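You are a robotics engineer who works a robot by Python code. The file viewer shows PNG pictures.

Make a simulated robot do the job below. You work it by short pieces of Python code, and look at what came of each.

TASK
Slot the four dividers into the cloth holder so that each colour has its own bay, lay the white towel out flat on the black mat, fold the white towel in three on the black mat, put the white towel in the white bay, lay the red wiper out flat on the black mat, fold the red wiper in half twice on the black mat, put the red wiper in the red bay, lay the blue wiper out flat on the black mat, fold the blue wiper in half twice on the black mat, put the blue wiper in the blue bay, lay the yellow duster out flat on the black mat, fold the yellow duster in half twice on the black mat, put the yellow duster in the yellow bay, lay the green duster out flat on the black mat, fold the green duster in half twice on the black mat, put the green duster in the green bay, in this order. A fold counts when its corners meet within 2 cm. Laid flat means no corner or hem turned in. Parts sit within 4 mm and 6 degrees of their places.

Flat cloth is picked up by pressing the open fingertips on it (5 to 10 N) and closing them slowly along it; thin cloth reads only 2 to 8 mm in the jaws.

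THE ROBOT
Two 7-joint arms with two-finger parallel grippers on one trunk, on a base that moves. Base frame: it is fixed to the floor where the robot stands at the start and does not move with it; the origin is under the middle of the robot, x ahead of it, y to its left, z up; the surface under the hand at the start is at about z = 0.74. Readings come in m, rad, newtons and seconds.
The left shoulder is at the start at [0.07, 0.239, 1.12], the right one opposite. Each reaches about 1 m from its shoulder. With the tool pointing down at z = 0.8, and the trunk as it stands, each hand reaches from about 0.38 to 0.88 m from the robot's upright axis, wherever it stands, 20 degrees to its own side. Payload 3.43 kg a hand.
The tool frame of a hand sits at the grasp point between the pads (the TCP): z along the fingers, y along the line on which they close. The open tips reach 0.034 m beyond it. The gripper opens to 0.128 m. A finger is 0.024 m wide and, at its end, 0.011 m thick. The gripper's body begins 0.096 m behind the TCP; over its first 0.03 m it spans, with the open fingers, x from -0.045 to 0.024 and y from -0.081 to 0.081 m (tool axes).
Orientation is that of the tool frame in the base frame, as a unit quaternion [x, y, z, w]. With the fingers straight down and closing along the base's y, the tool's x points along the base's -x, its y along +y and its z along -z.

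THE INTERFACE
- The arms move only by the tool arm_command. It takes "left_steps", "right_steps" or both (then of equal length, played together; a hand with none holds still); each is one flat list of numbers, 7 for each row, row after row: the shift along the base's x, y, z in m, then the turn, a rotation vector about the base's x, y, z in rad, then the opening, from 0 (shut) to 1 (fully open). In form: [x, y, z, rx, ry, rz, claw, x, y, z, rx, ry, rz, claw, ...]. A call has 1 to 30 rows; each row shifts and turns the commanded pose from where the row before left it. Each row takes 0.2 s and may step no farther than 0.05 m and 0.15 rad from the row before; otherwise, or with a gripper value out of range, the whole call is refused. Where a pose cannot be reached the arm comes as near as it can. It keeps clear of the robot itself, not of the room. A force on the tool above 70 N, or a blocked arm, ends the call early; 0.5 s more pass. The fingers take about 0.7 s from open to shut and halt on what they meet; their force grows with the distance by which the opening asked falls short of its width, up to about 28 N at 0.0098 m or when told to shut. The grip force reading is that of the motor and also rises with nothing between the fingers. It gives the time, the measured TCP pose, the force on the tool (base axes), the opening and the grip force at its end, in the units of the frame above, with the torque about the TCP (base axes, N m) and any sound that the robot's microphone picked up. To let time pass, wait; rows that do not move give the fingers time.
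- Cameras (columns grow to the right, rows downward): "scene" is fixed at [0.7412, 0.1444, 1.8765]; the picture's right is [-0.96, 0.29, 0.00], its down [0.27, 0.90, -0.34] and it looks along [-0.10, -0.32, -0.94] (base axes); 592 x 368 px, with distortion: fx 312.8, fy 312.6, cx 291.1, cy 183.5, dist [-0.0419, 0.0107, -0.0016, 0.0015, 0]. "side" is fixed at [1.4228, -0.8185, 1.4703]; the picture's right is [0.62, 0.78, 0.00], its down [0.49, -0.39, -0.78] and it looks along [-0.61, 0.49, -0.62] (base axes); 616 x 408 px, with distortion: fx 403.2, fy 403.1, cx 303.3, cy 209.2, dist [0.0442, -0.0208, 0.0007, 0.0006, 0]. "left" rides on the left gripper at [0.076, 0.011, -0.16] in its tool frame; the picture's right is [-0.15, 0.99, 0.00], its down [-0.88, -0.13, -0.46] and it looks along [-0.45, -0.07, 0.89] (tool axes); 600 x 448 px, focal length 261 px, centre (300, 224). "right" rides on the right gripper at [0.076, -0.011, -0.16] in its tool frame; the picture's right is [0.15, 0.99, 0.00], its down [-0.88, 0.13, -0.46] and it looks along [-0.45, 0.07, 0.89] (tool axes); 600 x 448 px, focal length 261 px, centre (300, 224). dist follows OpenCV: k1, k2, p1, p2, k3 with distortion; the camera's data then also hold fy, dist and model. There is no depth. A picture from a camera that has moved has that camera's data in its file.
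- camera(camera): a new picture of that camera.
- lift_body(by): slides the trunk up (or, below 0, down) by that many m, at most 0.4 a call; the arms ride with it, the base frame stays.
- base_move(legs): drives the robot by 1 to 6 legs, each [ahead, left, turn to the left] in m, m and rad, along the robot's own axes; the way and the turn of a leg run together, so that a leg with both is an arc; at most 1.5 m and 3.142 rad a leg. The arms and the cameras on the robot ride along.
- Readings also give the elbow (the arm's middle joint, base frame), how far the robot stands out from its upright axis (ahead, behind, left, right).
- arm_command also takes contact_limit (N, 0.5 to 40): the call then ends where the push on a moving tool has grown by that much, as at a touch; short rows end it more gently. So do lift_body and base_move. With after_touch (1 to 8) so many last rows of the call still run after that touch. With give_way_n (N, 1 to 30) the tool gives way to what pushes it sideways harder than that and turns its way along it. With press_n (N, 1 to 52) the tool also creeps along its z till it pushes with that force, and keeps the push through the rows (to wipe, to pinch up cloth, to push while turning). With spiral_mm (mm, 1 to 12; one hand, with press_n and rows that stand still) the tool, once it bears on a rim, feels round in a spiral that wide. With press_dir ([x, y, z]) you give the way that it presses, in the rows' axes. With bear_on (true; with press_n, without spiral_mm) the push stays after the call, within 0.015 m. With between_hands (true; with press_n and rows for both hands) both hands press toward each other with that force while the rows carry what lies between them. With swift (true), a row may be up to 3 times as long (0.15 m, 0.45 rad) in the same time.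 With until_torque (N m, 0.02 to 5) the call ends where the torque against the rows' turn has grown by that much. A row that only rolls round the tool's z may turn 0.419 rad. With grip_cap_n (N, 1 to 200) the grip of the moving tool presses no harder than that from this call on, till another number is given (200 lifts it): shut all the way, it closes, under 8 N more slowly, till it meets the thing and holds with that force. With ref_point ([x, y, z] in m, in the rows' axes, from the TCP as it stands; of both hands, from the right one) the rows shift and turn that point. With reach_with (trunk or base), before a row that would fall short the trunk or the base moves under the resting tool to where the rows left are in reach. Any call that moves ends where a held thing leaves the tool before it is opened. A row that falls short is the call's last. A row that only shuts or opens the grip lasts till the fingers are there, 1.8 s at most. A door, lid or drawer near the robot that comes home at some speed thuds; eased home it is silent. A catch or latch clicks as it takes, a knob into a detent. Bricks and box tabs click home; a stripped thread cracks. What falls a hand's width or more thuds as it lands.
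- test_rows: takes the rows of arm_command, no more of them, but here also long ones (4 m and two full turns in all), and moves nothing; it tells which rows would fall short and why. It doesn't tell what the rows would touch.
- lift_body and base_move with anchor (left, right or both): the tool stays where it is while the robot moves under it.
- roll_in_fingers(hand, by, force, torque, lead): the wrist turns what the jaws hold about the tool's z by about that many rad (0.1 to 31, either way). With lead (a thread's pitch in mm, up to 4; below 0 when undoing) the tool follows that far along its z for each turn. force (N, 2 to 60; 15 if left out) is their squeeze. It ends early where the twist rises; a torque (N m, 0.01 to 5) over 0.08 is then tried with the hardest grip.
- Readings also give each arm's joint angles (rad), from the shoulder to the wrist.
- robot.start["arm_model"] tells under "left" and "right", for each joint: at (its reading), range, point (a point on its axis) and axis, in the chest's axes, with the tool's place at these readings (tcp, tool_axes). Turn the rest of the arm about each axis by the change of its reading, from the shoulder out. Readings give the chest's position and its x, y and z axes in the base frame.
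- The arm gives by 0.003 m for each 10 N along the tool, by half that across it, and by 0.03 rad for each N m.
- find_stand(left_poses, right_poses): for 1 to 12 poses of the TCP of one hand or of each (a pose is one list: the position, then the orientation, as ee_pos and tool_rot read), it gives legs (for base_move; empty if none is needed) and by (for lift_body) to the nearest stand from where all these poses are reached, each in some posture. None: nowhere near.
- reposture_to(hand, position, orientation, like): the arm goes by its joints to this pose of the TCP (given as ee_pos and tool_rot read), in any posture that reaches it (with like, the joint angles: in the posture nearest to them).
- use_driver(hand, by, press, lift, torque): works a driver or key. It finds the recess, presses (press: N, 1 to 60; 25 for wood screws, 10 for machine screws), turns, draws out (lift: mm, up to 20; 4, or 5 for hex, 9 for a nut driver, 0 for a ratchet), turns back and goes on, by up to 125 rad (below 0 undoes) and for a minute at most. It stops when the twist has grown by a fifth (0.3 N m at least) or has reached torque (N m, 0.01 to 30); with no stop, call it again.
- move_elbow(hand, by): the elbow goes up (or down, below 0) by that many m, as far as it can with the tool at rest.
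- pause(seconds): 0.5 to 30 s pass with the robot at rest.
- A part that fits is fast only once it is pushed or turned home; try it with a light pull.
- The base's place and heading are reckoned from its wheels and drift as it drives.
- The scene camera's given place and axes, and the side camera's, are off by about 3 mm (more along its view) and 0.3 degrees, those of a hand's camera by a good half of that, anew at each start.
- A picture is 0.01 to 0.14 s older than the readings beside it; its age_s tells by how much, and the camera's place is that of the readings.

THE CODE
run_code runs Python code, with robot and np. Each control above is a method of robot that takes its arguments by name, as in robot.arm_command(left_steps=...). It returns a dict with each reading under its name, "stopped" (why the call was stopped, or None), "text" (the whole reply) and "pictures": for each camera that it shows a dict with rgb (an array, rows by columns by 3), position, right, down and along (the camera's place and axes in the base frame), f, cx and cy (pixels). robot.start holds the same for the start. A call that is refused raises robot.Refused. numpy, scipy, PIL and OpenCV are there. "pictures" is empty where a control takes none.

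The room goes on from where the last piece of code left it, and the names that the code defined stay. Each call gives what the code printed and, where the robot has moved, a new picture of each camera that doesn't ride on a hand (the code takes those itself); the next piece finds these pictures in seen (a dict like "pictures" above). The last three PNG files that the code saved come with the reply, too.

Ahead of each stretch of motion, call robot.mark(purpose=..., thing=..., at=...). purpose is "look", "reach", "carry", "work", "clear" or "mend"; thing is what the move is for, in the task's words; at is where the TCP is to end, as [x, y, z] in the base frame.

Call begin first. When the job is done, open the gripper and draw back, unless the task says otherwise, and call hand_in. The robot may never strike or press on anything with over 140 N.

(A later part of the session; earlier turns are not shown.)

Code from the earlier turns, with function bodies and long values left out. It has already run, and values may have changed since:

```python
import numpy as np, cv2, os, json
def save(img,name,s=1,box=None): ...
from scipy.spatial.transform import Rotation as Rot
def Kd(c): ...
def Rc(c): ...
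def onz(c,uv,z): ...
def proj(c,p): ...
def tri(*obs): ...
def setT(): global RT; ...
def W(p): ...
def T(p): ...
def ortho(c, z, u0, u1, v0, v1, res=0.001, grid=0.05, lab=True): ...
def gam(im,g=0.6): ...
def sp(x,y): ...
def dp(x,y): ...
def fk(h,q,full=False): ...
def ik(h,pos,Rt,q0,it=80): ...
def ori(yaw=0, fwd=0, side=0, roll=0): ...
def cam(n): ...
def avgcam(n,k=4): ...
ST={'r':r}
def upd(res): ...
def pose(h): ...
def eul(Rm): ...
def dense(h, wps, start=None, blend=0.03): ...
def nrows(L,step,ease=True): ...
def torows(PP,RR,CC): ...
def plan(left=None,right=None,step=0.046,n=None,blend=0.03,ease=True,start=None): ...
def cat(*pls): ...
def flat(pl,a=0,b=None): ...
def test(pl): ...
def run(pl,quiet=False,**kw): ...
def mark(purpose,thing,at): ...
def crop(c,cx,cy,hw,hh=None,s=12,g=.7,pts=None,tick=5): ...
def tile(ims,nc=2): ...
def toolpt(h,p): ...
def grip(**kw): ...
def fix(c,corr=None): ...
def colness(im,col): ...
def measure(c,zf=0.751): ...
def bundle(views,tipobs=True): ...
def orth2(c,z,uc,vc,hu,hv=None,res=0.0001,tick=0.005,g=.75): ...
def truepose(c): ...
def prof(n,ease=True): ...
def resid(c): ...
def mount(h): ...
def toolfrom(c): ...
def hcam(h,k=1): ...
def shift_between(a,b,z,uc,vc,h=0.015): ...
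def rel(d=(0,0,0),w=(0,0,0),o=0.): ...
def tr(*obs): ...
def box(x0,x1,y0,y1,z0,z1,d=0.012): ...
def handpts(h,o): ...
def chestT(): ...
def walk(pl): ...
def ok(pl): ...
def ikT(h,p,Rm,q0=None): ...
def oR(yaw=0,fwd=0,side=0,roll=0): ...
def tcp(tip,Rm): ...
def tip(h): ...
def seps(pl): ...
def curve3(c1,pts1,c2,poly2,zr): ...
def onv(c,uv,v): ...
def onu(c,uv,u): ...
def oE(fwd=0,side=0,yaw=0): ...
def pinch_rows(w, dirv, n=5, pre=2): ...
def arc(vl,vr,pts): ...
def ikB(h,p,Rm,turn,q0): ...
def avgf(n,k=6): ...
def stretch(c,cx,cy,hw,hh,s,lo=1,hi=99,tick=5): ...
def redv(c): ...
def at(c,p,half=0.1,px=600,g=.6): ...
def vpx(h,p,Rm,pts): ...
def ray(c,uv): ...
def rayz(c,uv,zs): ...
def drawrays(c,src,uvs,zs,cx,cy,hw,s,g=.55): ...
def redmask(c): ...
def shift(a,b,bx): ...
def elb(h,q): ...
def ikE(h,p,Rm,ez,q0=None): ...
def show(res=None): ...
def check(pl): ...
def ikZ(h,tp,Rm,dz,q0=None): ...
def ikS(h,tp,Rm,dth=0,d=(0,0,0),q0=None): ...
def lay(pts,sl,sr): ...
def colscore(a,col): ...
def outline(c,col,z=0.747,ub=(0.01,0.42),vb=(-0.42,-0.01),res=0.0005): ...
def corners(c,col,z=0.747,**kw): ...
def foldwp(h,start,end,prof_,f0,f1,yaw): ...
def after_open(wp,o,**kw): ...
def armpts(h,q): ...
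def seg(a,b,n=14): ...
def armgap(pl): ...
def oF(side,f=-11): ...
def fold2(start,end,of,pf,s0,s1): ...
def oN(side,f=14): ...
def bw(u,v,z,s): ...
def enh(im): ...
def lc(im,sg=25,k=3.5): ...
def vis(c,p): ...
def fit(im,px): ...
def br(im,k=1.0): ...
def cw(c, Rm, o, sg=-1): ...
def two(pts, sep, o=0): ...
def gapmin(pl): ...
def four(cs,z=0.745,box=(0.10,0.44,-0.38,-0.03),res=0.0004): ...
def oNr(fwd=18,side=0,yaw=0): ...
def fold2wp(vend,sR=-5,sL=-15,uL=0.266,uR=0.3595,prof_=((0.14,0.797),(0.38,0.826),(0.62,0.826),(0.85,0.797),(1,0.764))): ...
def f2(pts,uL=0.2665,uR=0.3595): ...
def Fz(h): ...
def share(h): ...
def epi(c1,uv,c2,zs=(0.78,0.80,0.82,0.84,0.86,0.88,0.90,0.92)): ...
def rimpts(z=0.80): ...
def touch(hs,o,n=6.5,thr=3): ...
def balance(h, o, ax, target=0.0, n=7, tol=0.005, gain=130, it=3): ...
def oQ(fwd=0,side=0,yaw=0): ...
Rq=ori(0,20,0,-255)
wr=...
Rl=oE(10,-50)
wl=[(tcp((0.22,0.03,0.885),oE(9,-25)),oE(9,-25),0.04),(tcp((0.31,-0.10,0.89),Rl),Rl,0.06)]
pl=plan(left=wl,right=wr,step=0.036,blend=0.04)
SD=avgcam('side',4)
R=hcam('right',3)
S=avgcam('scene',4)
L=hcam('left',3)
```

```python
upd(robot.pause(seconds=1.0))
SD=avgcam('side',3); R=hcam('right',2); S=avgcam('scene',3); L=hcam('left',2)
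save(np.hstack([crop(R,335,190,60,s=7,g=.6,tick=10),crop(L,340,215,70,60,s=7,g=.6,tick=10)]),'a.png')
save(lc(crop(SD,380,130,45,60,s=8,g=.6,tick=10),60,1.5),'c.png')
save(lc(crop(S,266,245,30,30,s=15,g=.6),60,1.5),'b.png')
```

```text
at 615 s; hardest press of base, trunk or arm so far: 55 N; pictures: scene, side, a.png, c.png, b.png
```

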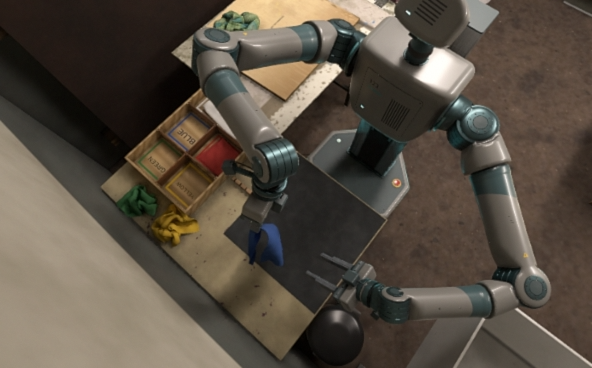

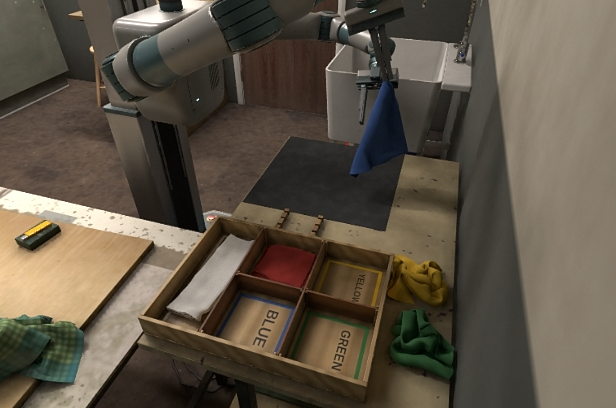

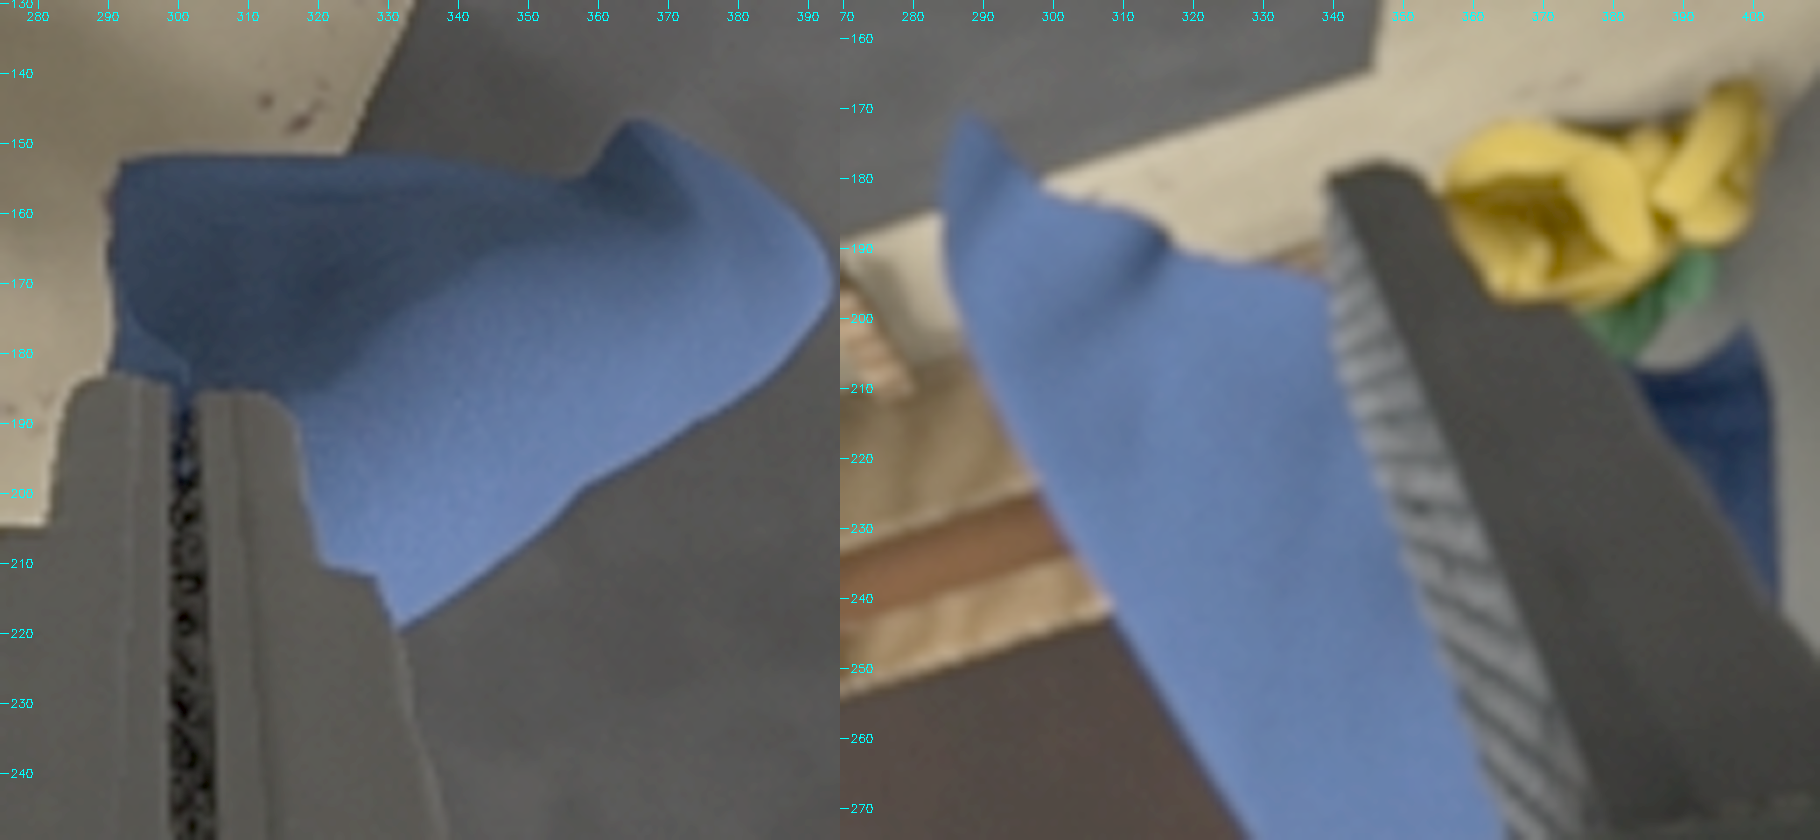

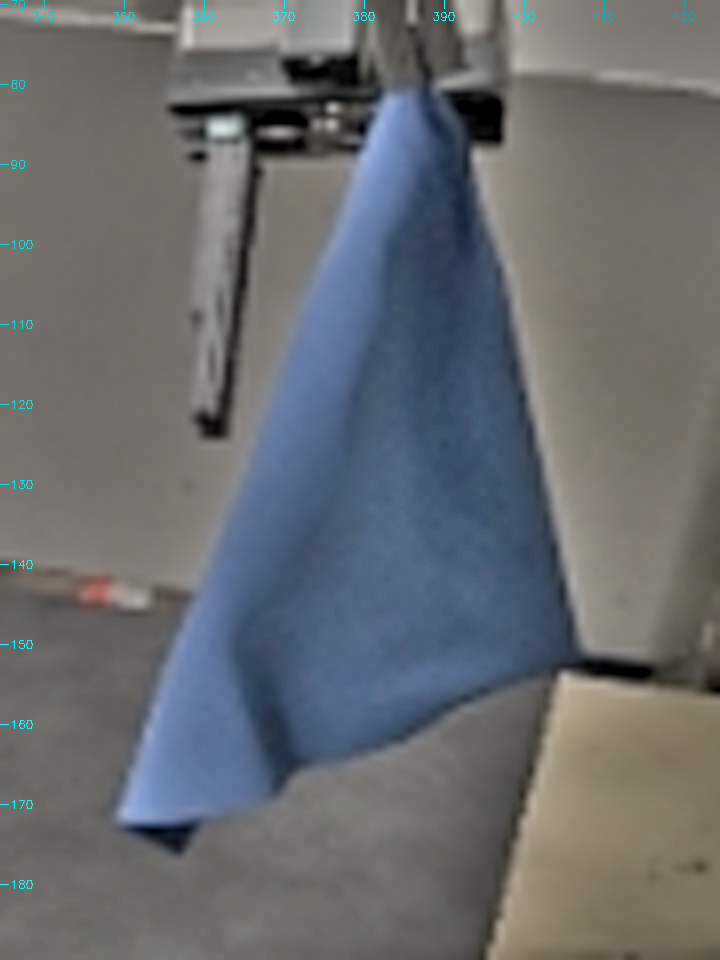

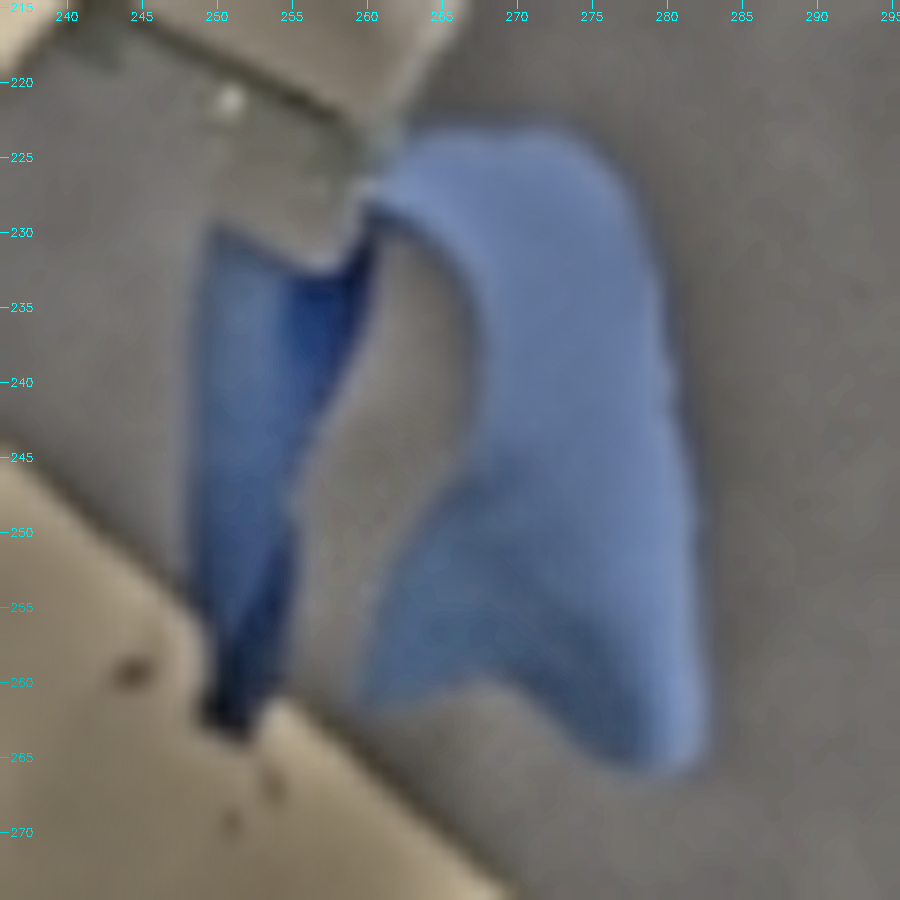

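```python
print('A',tr((S,(251,263.5)),(SD,(407,153)),(R,(292,153)),(L,(399,201))))
print('B',tr((SD,(357,176.5)),(L,(288,171))))
for x in epi(S,(260,261.5),SD,zs=np.arange(0.84,0.92,0.01)): print(x, proj(fix(L),W(x[0])).round(0), proj(fix(R),W(x[0])).round(0))
for x in epi(S,(280,266),SD,zs=np.arange(0.82,0.92,0.02)): print(x, proj(fix(L),W(x[0])).round(0), proj(fix(R),W(x[0])).round(0))
ims=[crop(cam('scene'),266,245,28,28,s=8,g=.6) for i in range(4)]
save(np.hstack(ims),'a.png'); print(tip('right'))
```

```text
A (array([ 0.4384, -0.2523,  0.8867]), [0.24, 1.5, 1.99, 2.71])
B (array([ 0.3052, -0.2591,  0.7888]), [0.24, 0.49])
([0.416, -0.242, 0.84], [397.5, 165.4]) [374. 175.] [310. 164.]
([0.416, -0.24, 0.85], [398.1, 162.2]) [377. 181.] [308. 166.]
([0.416, -0.239, 0.86], [398.8, 159.0]) [380. 187.] [306. 167.]
([0.416, -0.238, 0.87], [399.4, 155.7]) [382. 194.] [305. 168.]
([0.416, -0.236, 0.88], [400.0, 152.5]) [385. 200.] [302. 170.]
([0.417, -0.235, 0.89], [400.7, 149.2]) [389. 207.] [300. 171.]
([0.417, -0.234, 0.9], [401.4, 145.8]) [392. 214.] [297. 172.]
([0.417, -0.232, 0.91], [402.0, 142.5]) [395. 221.] [295. 174.]
([0.417, -0.231, 0.92], [402.7, 139.1]) [399. 228.] [292. 176.]
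([0.384, -0.185, 0.82], [388.7, 159.6]) [350. 148.] [315. 198.]
([0.385, -0.183, 0.84], [389.9, 153.8]) [357. 162.] [312. 201.]
([0.386, -0.181, 0.86], [391.2, 147.7]) [364. 177.] [308. 204.]
([0.387, -0.18, 0.88], [392.5, 141.6]) [371. 193.] [304. 208.]
([0.387, -0.178, 0.9], [393.9, 135.4]) [378. 209.] [299. 212.]
([0.388, -0.176, 0.92], [395.2, 129.0]) [386. 226.] [294. 216.]
[ 0.3594 -0.2704  1.0963]
at 615 s; hardest press of base, trunk or arm so far: 55 N; pictures: a.png
```

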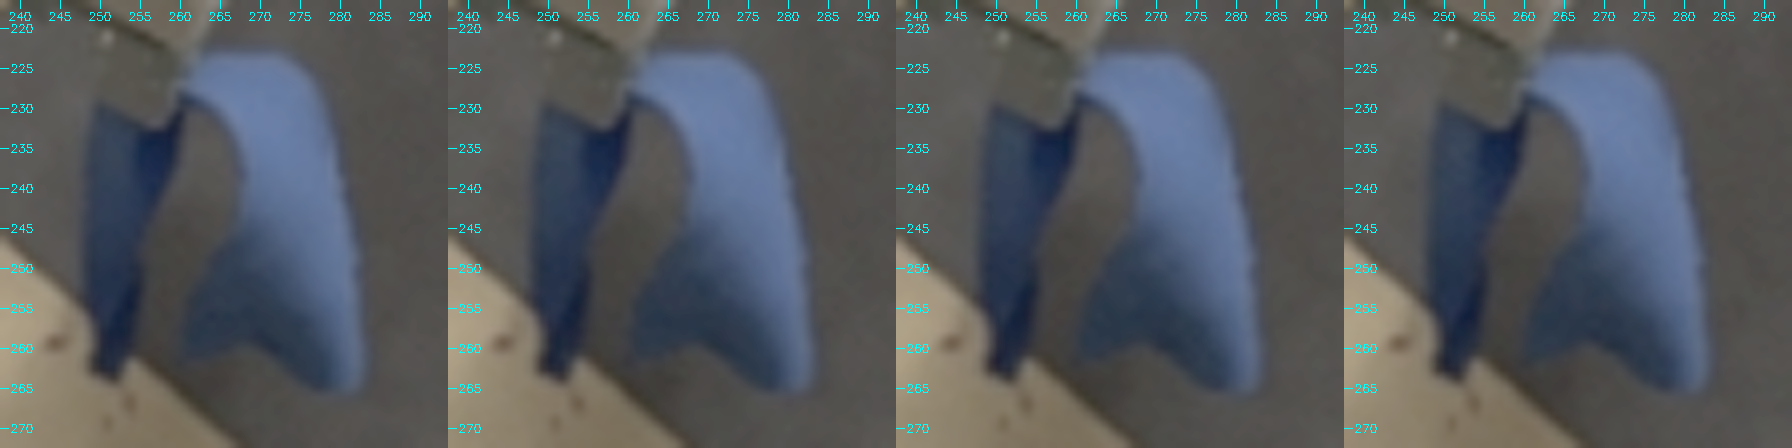

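```python
def Rz(a): return Rot.from_euler('z',a,degrees=True).as_matrix()
Rn=Rz(78)@Rq
wr=[(tcp((0.352,-0.278,1.10),Rz(40)@Rq),Rz(40)@Rq,0),(tcp((0.345,-0.285,1.10),Rn),Rn,0)]
pl=plan(right=wr,n=14,blend=0.01); pp=cat(pl,{'left':[rel(o=0.06)]}); print(len(pl['right']),ok(pl),armgap(pp).min(),gapmin(pp))
```

```text
hands apart (0.24, 2) max u {'left': 0.384, 'right': 0.432} body z {'left': 0.929, 'right': 1.187} finger z {'left': 0.874, 'right': 1.09}
 | right elbow z>=1.23 margin (0.4, 6) q [ 1.85  0.44 -1.35  1.42 -1.25  1.6   1.01]
rows 14 | every row is in reach
14 True 0.392 0.23954849547459256
at 615 s; hardest press of base, trunk or arm so far: 55 N; pictures: scene, side
```

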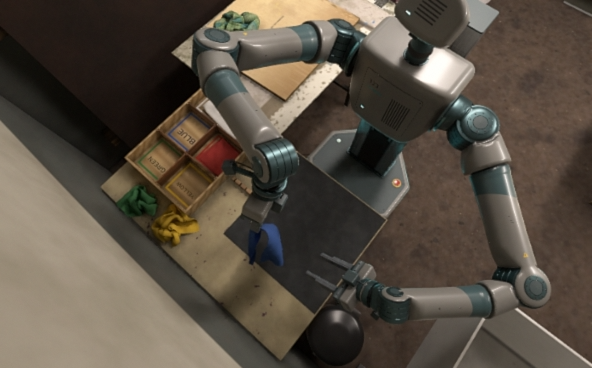

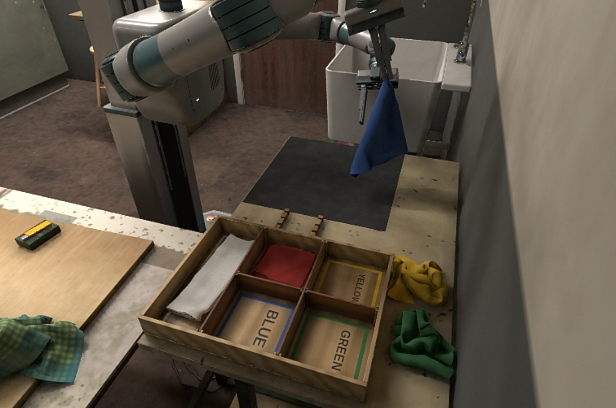

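```python
Rl=oE(0,-60)
pl=plan(left=[(tcp((0.34,-0.135,0.915),Rl),Rl,0.03)],right=wr,n=14,blend=0.01); print(ok(pl),armgap(pl).min(),gapmin(pl))
mark('mend','blue wiper',wr[-1][0])
run(pl,quiet=True)
upd(robot.pause(seconds=1.5)); show()
SD=avgcam('side',2); R=hcam('right',2); S=avgcam('scene',2); L=hcam('left',2)
save(np.hstack([crop(R,290,190,70,s=6,g=.6,tick=10),crop(L,300,205,70,70,s=6,g=.6,tick=10)]),'a.png')
save(lc(crop(SD,370,130,45,60,s=8,g=.6,tick=10),60,1.5),'c.png')
save(lc(crop(S,272,240,36,36,s=13,g=.6),60,1.5),'b.png')
```

```text
hands apart (0.221, 14) max u {'left': 0.423, 'right': 0.432} body z {'left': 0.92, 'right': 1.187} finger z {'left': 0.874, 'right': 1.09}
 | left elbow z>=1.03 margin (0.61, 5) q [ 1.29  0.82 -1.28  1.58  2.25 -1.01 -1.08] | right elbow z>=1.23 margin (0.4, 6) q [ 1.85  0.44 -1.35  1.42 -1.25  1.6   1.01]
rows 14 | every row is in reach
True 0.392 0.22112474335286267
t 620.3 stopped None
left [ 0.3399 -0.1077  0.9307] ZYX [-89.56 -59.69   0.02] F [ 0.2 -1.2 -0.7] M [ 0.04 -0.01  0.01] open 0.0301 gf 0.0 q [ 1.31  0.84 -1.3   1.61  2.25 -0.99 -1.06]
right [ 0.3425 -0.2972  1.1341] ZYX [-178.31    4.99  -19.46] F [ 0.5 -0.3  0.1] M [ 0.04  0.03 -0.02] open 0.0014 gf 28.2 q [ 1.87  0.44 -1.35  1.43 -1.24  1.61  1.02]
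  >> hardest press of base, trunk or arm so far: 55 N
  >> stops so far: 1
elbows [0.066 0.299 1.029] [ 0.138 -0.631  1.23 ]
at 621 s; hardest press of base, trunk or arm so far: 55 N; pictures: scene, side, a.png, c.png, b.png
```

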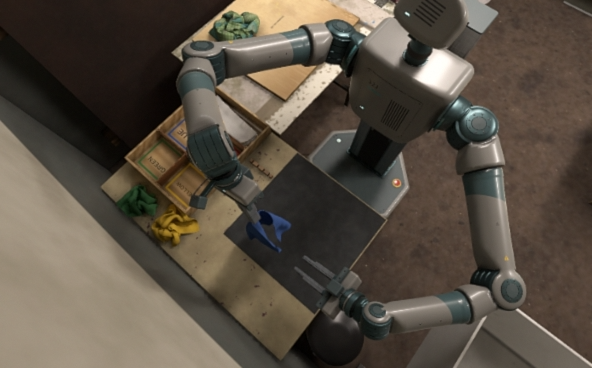

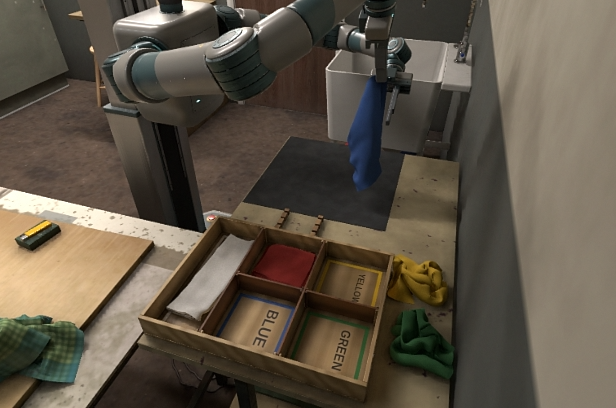

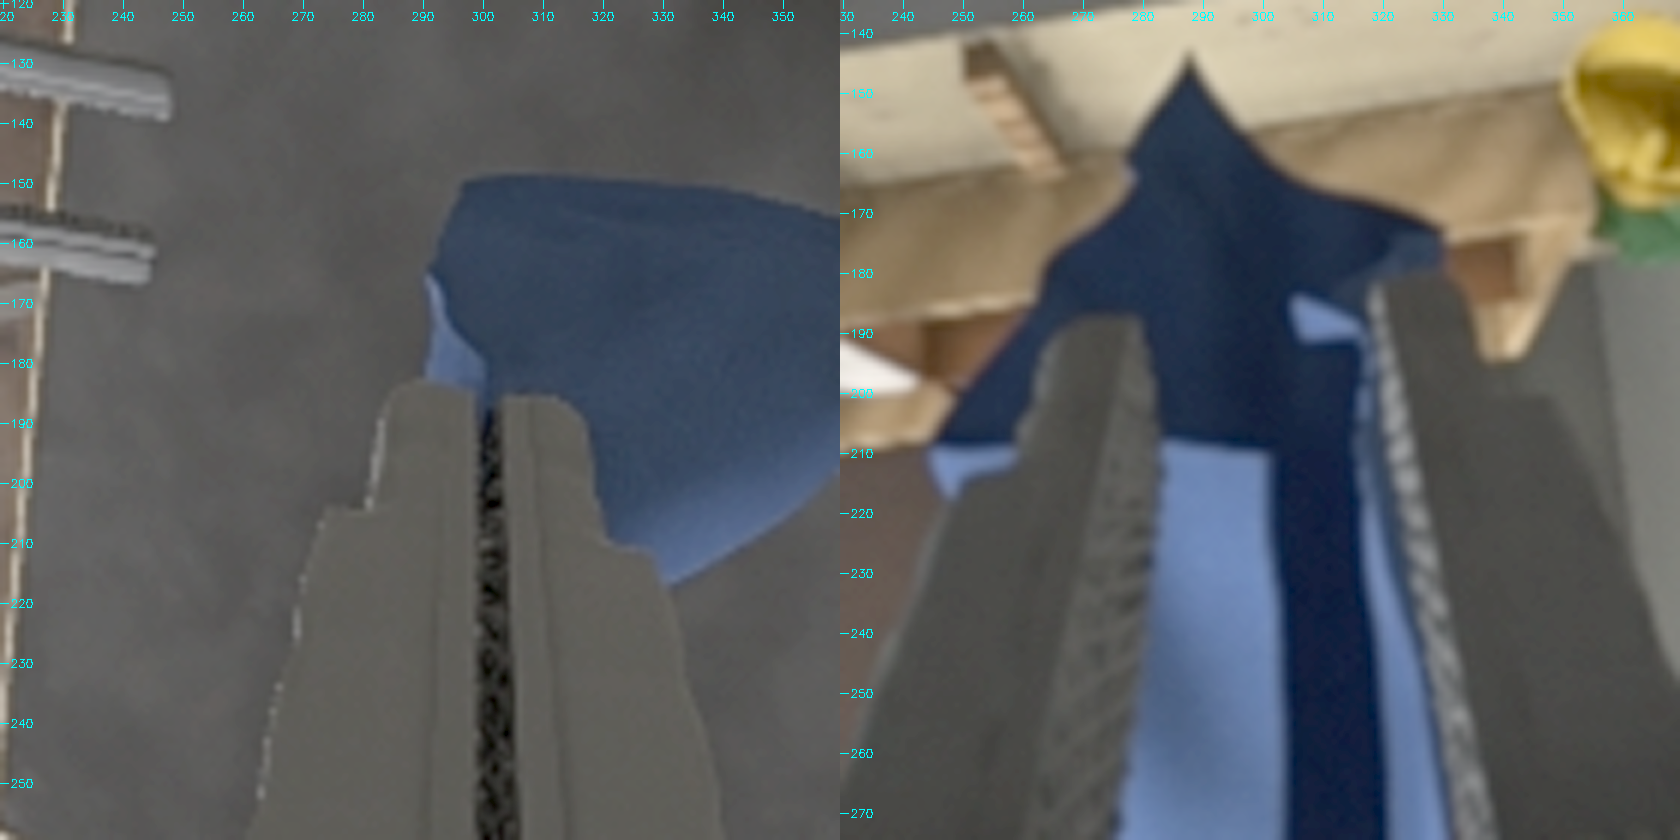

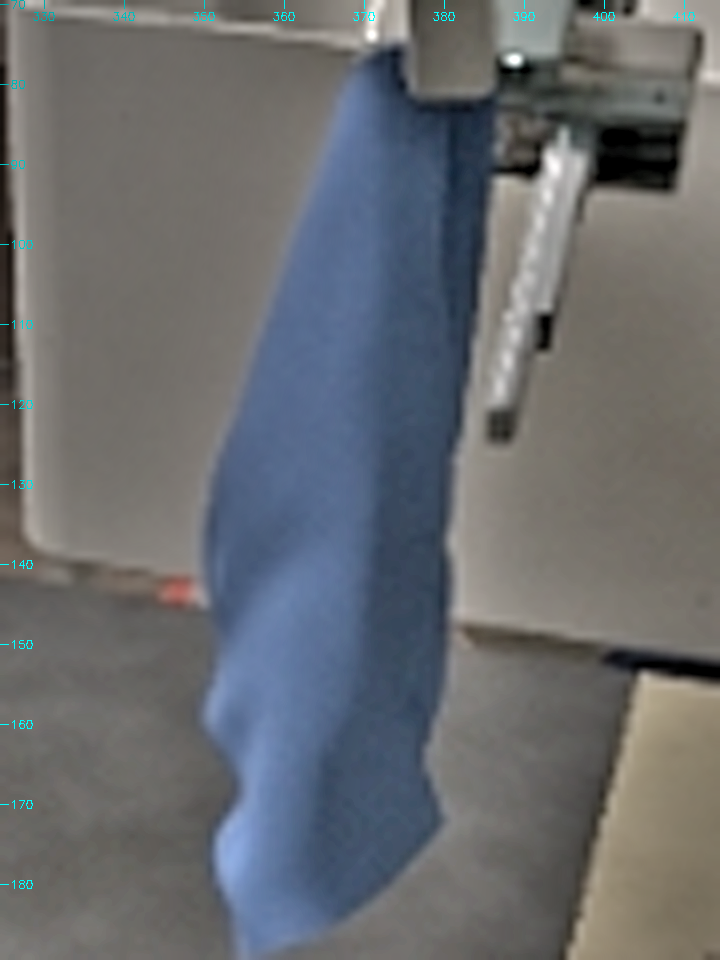

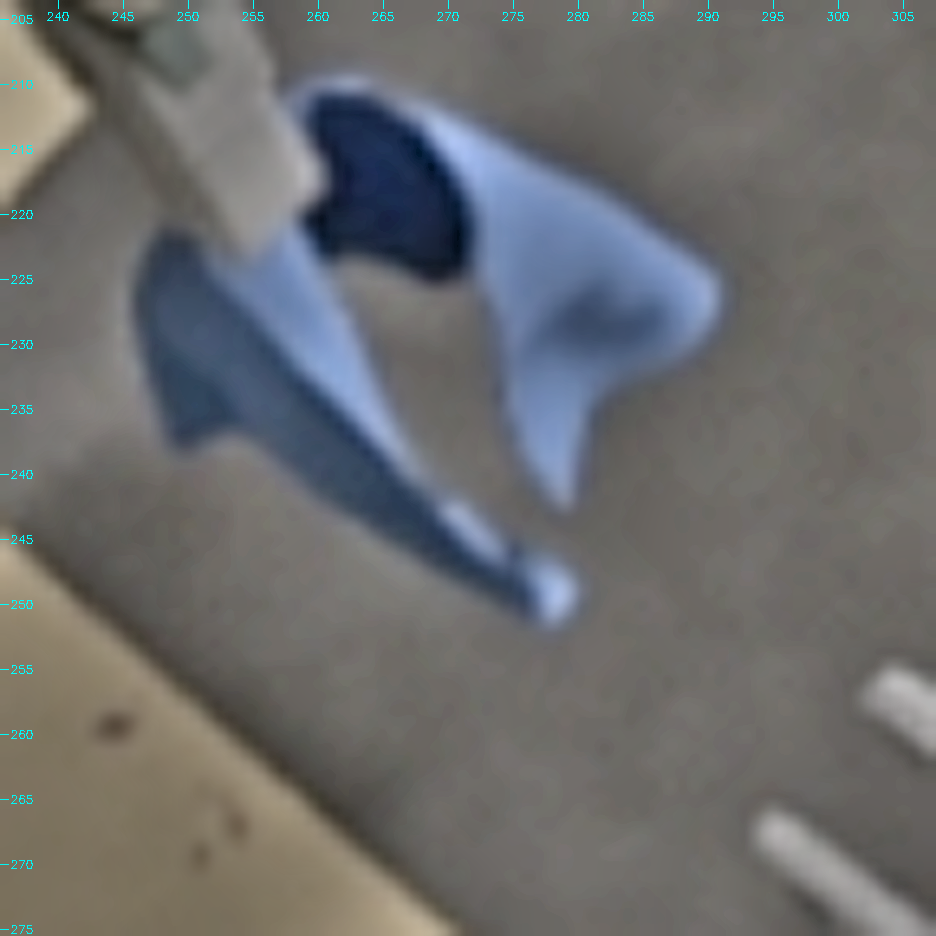

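```python
print('Atip',tr((S,(279.3,247.5)),(L,(304.5,183.5))))
print('Abend',tr((S,(277.5,251)),(L,(317,189)),(R,(296.5,150))))
print('Abend2',tr((S,(277.5,251)),(R,(296.5,150))))
print('C',tr((S,(279,243)),(L,(301.5,210))))
print('hem',tr((S,(267,239)),(L,(320,262))))
print('wall',tr((S,(249.5,238)),(L,(330.5,174)),(SD,(380,172))))
L2=hcam('left',2); S2=avgcam('scene',2); R2=hcam('right',2)
save(np.hstack([crop(L2,310,200,35,s=10,g=.6),crop(S2,272,240,25,25,s=14,g=.6)]),'a.png')
```

```text
Atip (array([ 0.3445, -0.218 ,  0.885 ]), [0.19, 0.53])
Abend (array([ 0.3562, -0.2119,  0.8953]), [0.84, 1.07, 1.92])
Abend2 (array([ 0.3569, -0.213 ,  0.9057]), [0.53, 1.1])
C (array([ 0.3371, -0.2242,  0.9132]), [0.18, 0.49])
hem (array([ 0.3534, -0.25  ,  0.9759]), [1.34, 3.15])
wall (array([ 0.3799, -0.3165,  0.8554]), [0.64, 1.18, 1.39])
at 622 s; hardest press of base, trunk or arm so far: 55 N; pictures: a.png
```

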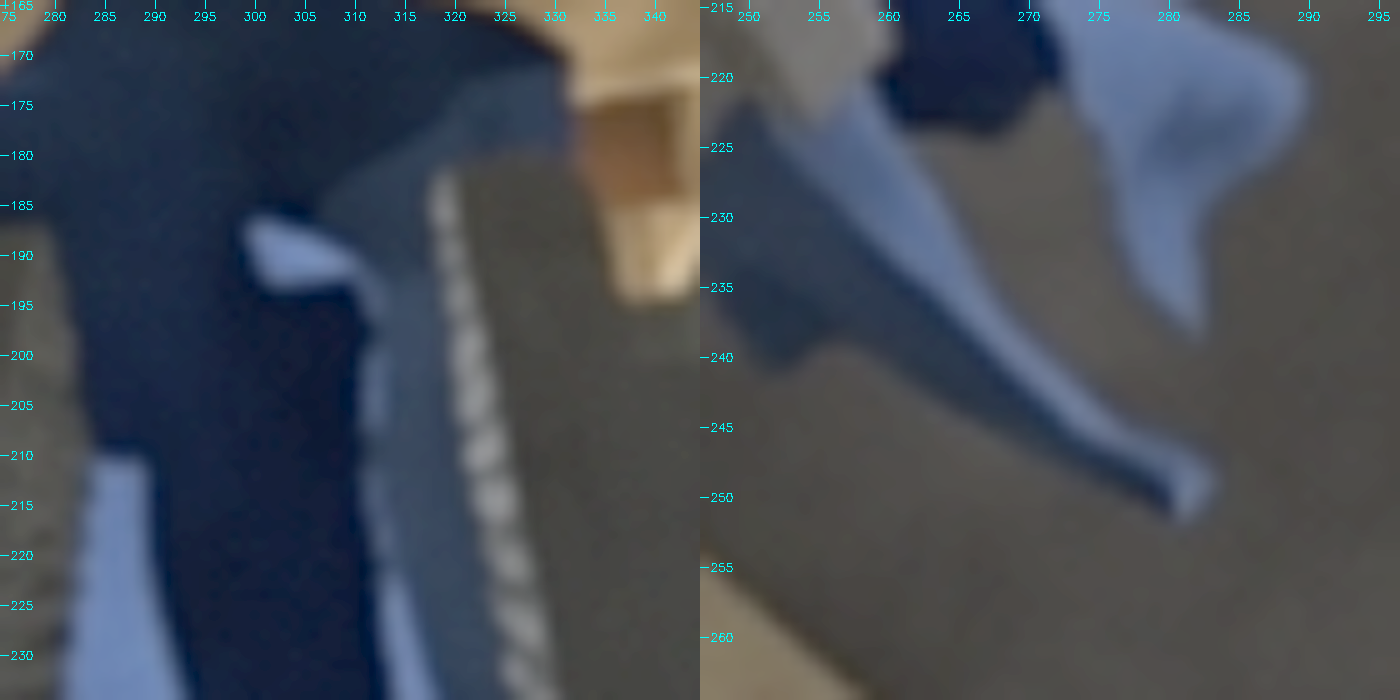

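```python
upd(robot.pause(seconds=2.0))
out=[]
for i in range(2):
    L=hcam('left',1); S=cam('scene'); R=hcam('right',1)
    out.append(np.hstack([crop(L,310,200,35,s=8,g=.6),crop(S,272,240,28,28,s=10,g=.6),crop(R,300,165,35,s=8,g=.6)]))
save(np.vstack(out),'a.png')
```

```text
at 624 s; hardest press of base, trunk or arm so far: 55 N; pictures: scene, side, a.png
```

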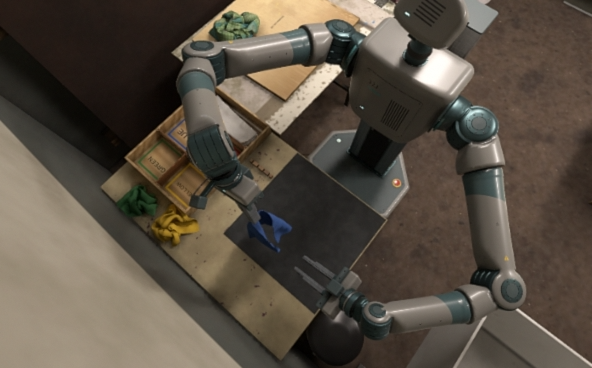

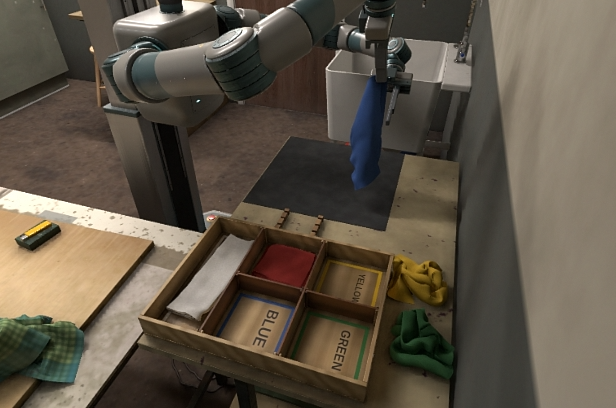

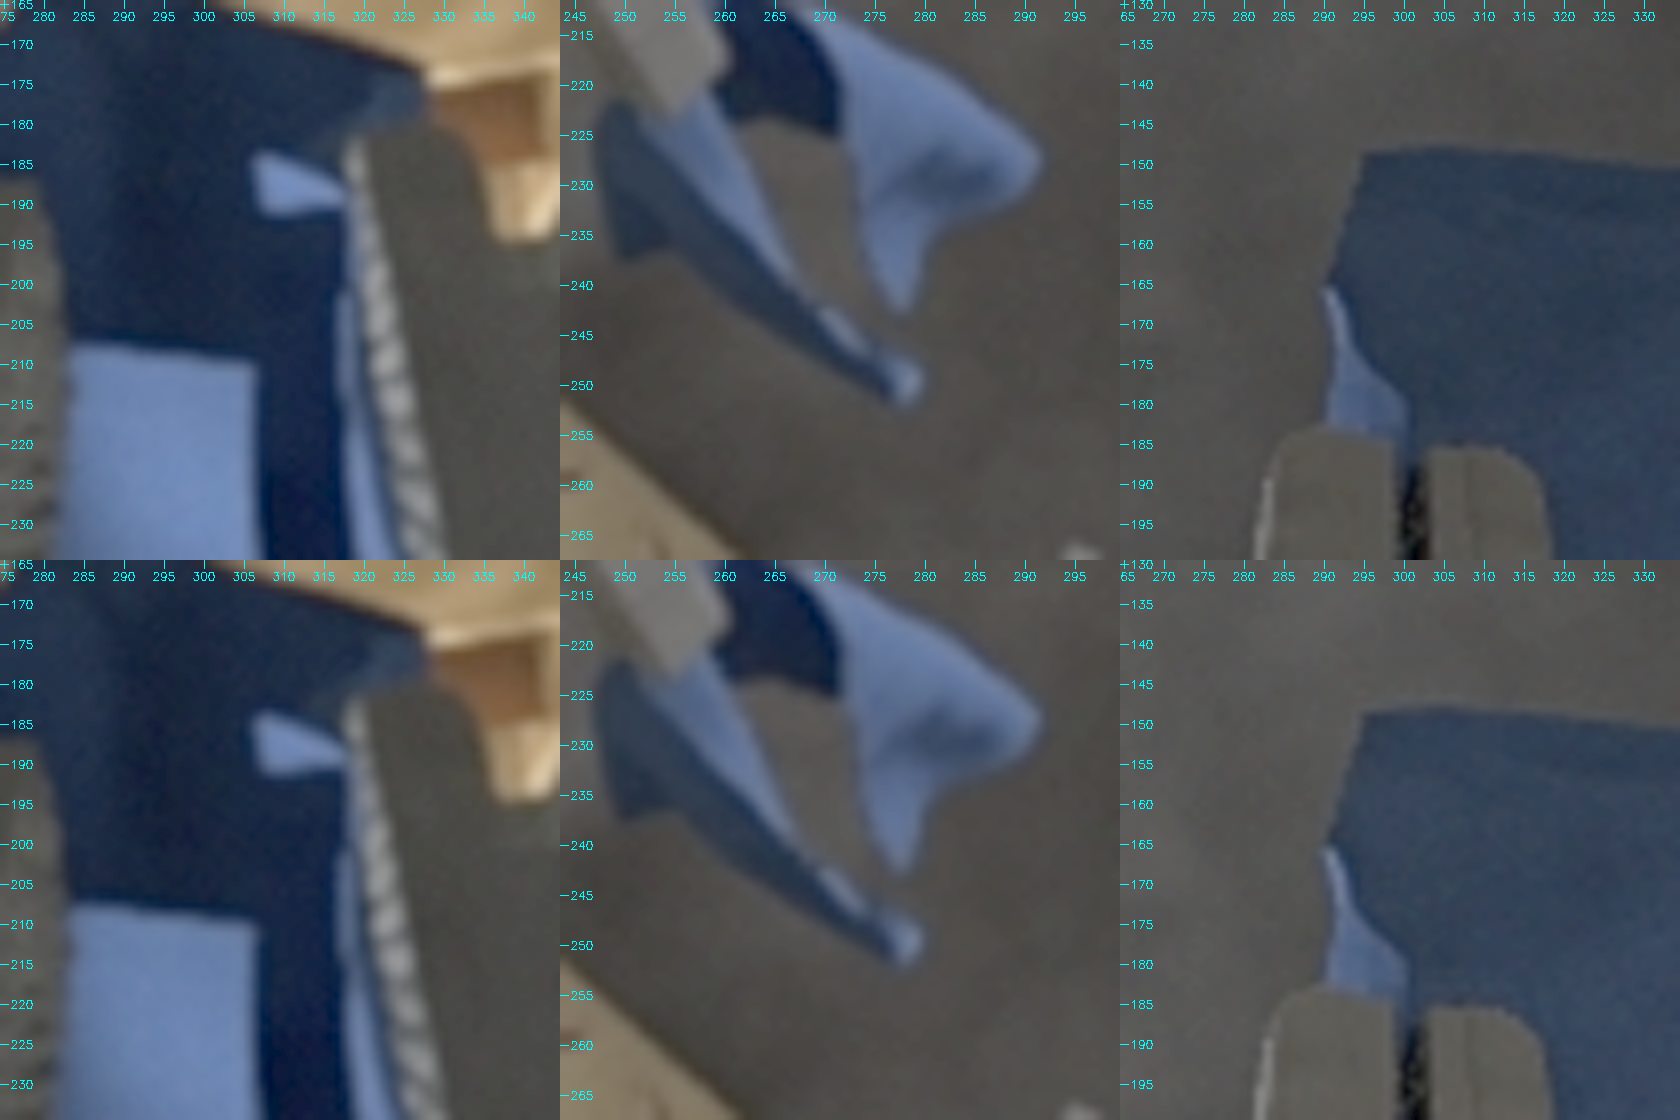

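```python
Rl=oE(0,-62,8)
t1=np.array([0.3575,-0.238,0.909]); zd=Rl[:,2]
wl=[(tcp(t1-0.05*zd,Rl),Rl,0.021),(tcp(t1,Rl),Rl,0.021)]
pl=plan(left=wl,step=0.02,blend=0.012); print(zd.round(2),len(pl['left']),ok(pl))
mark('mend','blue wiper',wl[-1][0])
run(pl,quiet=True); print(tip('left'))
L=hcam('left',1); S=cam('scene'); R=hcam('right',1)
save(np.hstack([crop(L,305,200,40,s=8,g=.6),crop(S,275,242,32,32,s=10,g=.6),crop(R,295,160,40,s=8,g=.6)]),'a.png')
```

```text
hands apart (0.157, 8) max u {'left': 0.427, 'right': 0.432} body z {'left': 0.907, 'right': 1.193} finger z {'left': 0.898, 'right': 1.096}
 | left elbow z>=1.03 margin (0.62, 5) q [ 1.34  0.69 -1.4   1.66  2.07 -0.7  -0.79]
rows 8 | every row is in reach
[ 0.12 -0.87 -0.47] 8 True
[ 0.3559 -0.2349  0.909 ]
at 626 s; hardest press of base, trunk or arm so far: 55 N; pictures: scene, side, a.png
```

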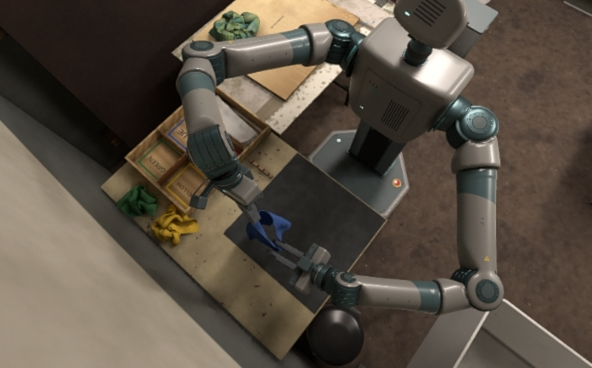

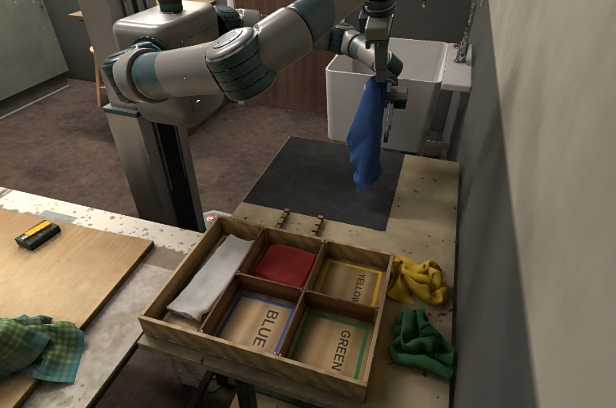

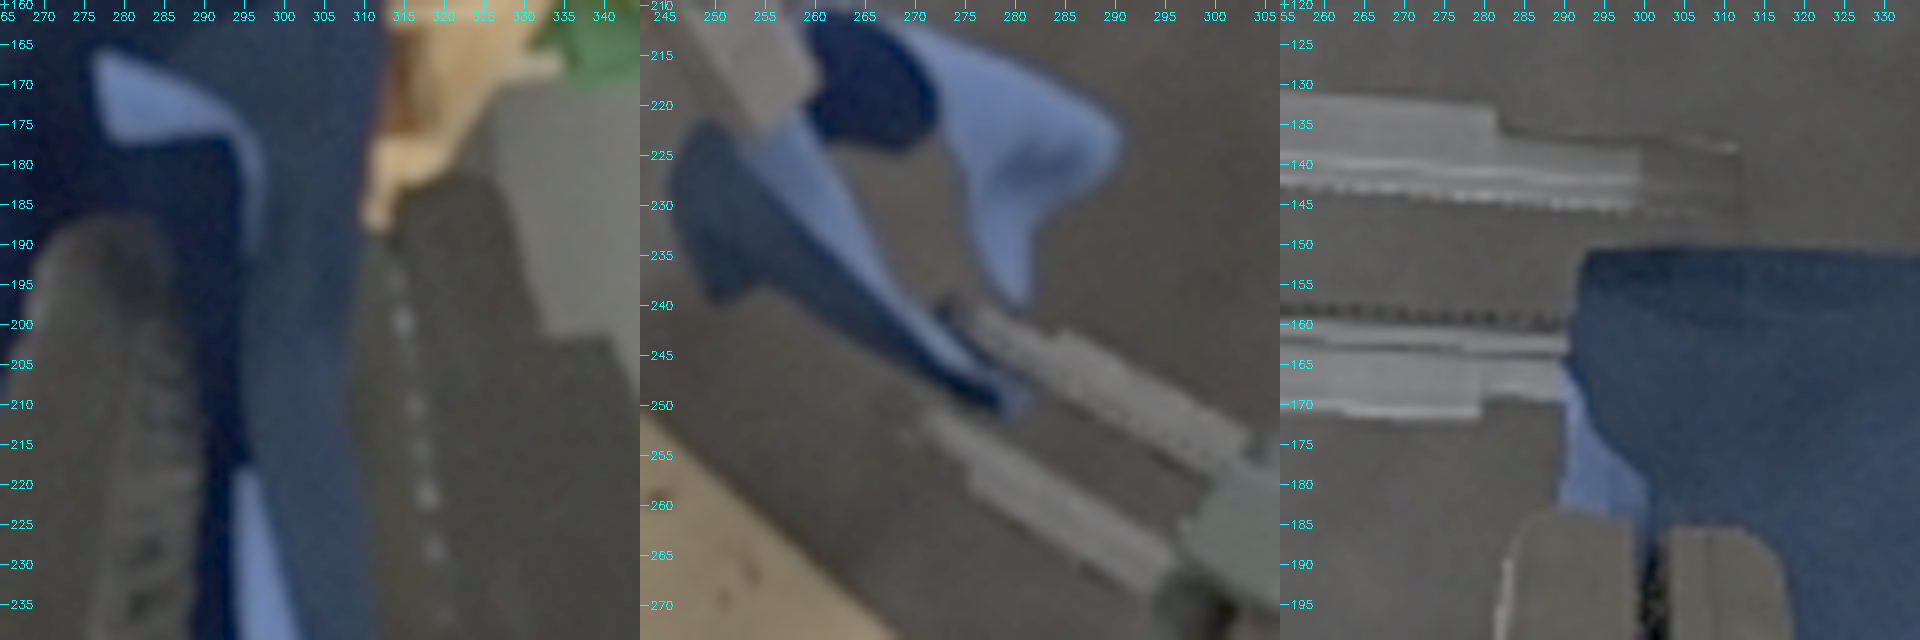

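```python
mark('mend','blue wiper',pose('left')[0]+0.003*zd)
run({'left':[rel(0.003*zd,o=0.01),rel(o=0),rel(o=0)]},quiet=True)
print(ST['r']['left_opening'],ST['r']['left_grip_force'] if 'left_grip_force' in ST['r'] else '')
def wp(p,Rm,o=0): return (tcp(p,Rm),Rm,o)
wl=[wp((0.365,-0.185,0.955),oE(6,-42,5)),wp((0.38,-0.14,1.005),oE(14,-18,2)),wp((0.392,-0.118,1.035),oE(20,-3))]
wr=[wp((0.365,-0.30,1.08),ori(0,10,12,-120)),wp((0.38,-0.305,1.055),ori(0,16,5,-60)),wp((0.392,-0.309,1.04),ori(0,20,2,-5))]
pl=plan(left=wl,right=wr,step=0.045,blend=0.03); print(len(pl['right']),ok(pl),armgap(pl).min(),gapmin(pl),seps(pl))
print(ikS('right',(0.15,-0.309,0.756),ori(0,15,0,0)))
```

```text
0.0018 
hands apart (0.072, 24) max u {'left': 0.431, 'right': 0.436} body z {'left': 0.908, 'right': 1.146} finger z {'left': 0.898, 'right': 1.035}
 | left elbow z>=1.03 margin (0.61, 6) q [ 2.01  0.5  -1.74  1.62  1.67 -1.39 -0.46] | right elbow z>=1.21 margin (0.33, 6) q [ 1.82  0.4  -1.43  1.56 -1.65  1.63 -1.91]
rows 25 | every row is in reach
25 True 0.205 0.07220356679926916 [0.199 0.196 0.191 0.186 0.181 0.177 0.174 0.172 0.17  0.169 0.167 0.166 0.165 0.165 0.165 0.166 0.167 0.169 0.172 0.175 0.177 0.18  0.183 0.187 0.19  0.191]
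(array([ 1.42,  0.47, -1.71,  2.33, -2.06,  1.59, -1.26]), 0.0, array([ 0.15, -0.64,  1.04]))
at 627 s; hardest press of base, trunk or arm so far: 55 N; pictures: scene, side
```

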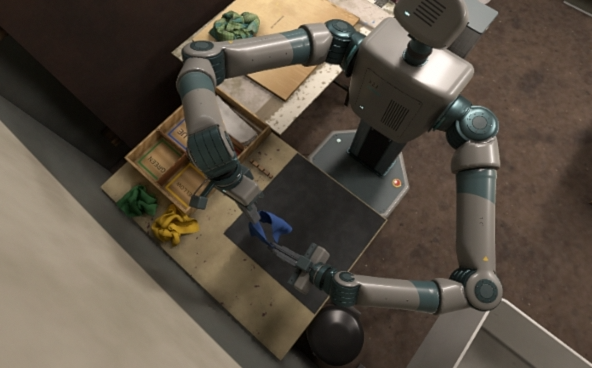

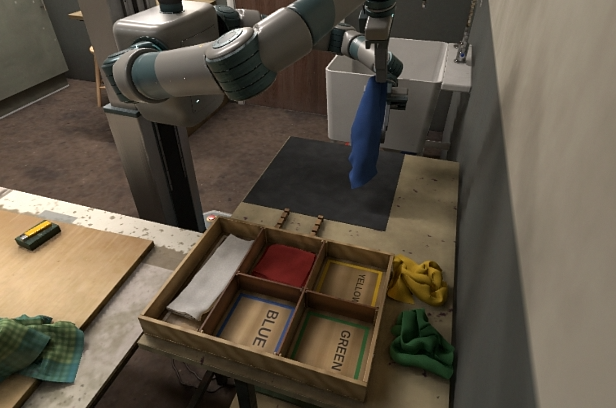

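```python
mark('mend','blue wiper',wr[-1][0])
run(pl)
print(tip('left'),tip('right'))
SD=avgcam('side',2); R=hcam('right',1); S=avgcam('scene',2); L=hcam('left',1)
save(np.hstack([gam(L['rgb'],.7),gam(R['rgb'],.7)]),'a.png',1.5)
save(at(SD,(0.39,-0.22,0.92),0.2,900),'c.png')
save(at(S,(0.39,-0.22,0.92),0.15,900),'b.png')
```

```text
t 633.5 stopped None
left [ 0.3789 -0.1166  1.0662] ZYX [-90.95  -2.91  20.12] F [ 0.   0.  -0.1] M [-0.01  0.03  0.04] open 0.0018 gf 27.8 q [ 2.02  0.51 -1.75  1.64  1.67 -1.39 -0.45]
right [ 0.3805 -0.3103  1.0712] ZYX [ -5.01 -19.96   3.78] F [-0.2 -0.5 -0.5] M [ 0.01  0.02 -0.05] open 0.0017 gf 27.9 q [ 1.83  0.4  -1.43  1.58 -1.65  1.63 -1.9 ]
  >> left joints allow a turn about the tool's z of: [2.443, -3.491]
  >> right joints allow a turn about the tool's z of: [4.887, -1.047]
  >> hardest press of base, trunk or arm so far: 55 N
  >> stops so far: 1
elbows [0.113 0.186 1.268] [ 0.151 -0.614  1.211]
[ 0.3905 -0.1184  1.0343] [ 0.3923 -0.3091  1.0393]
at 634 s; hardest press of base, trunk or arm so far: 55 N; pictures: scene, side, a.png, c.png, b.png
```

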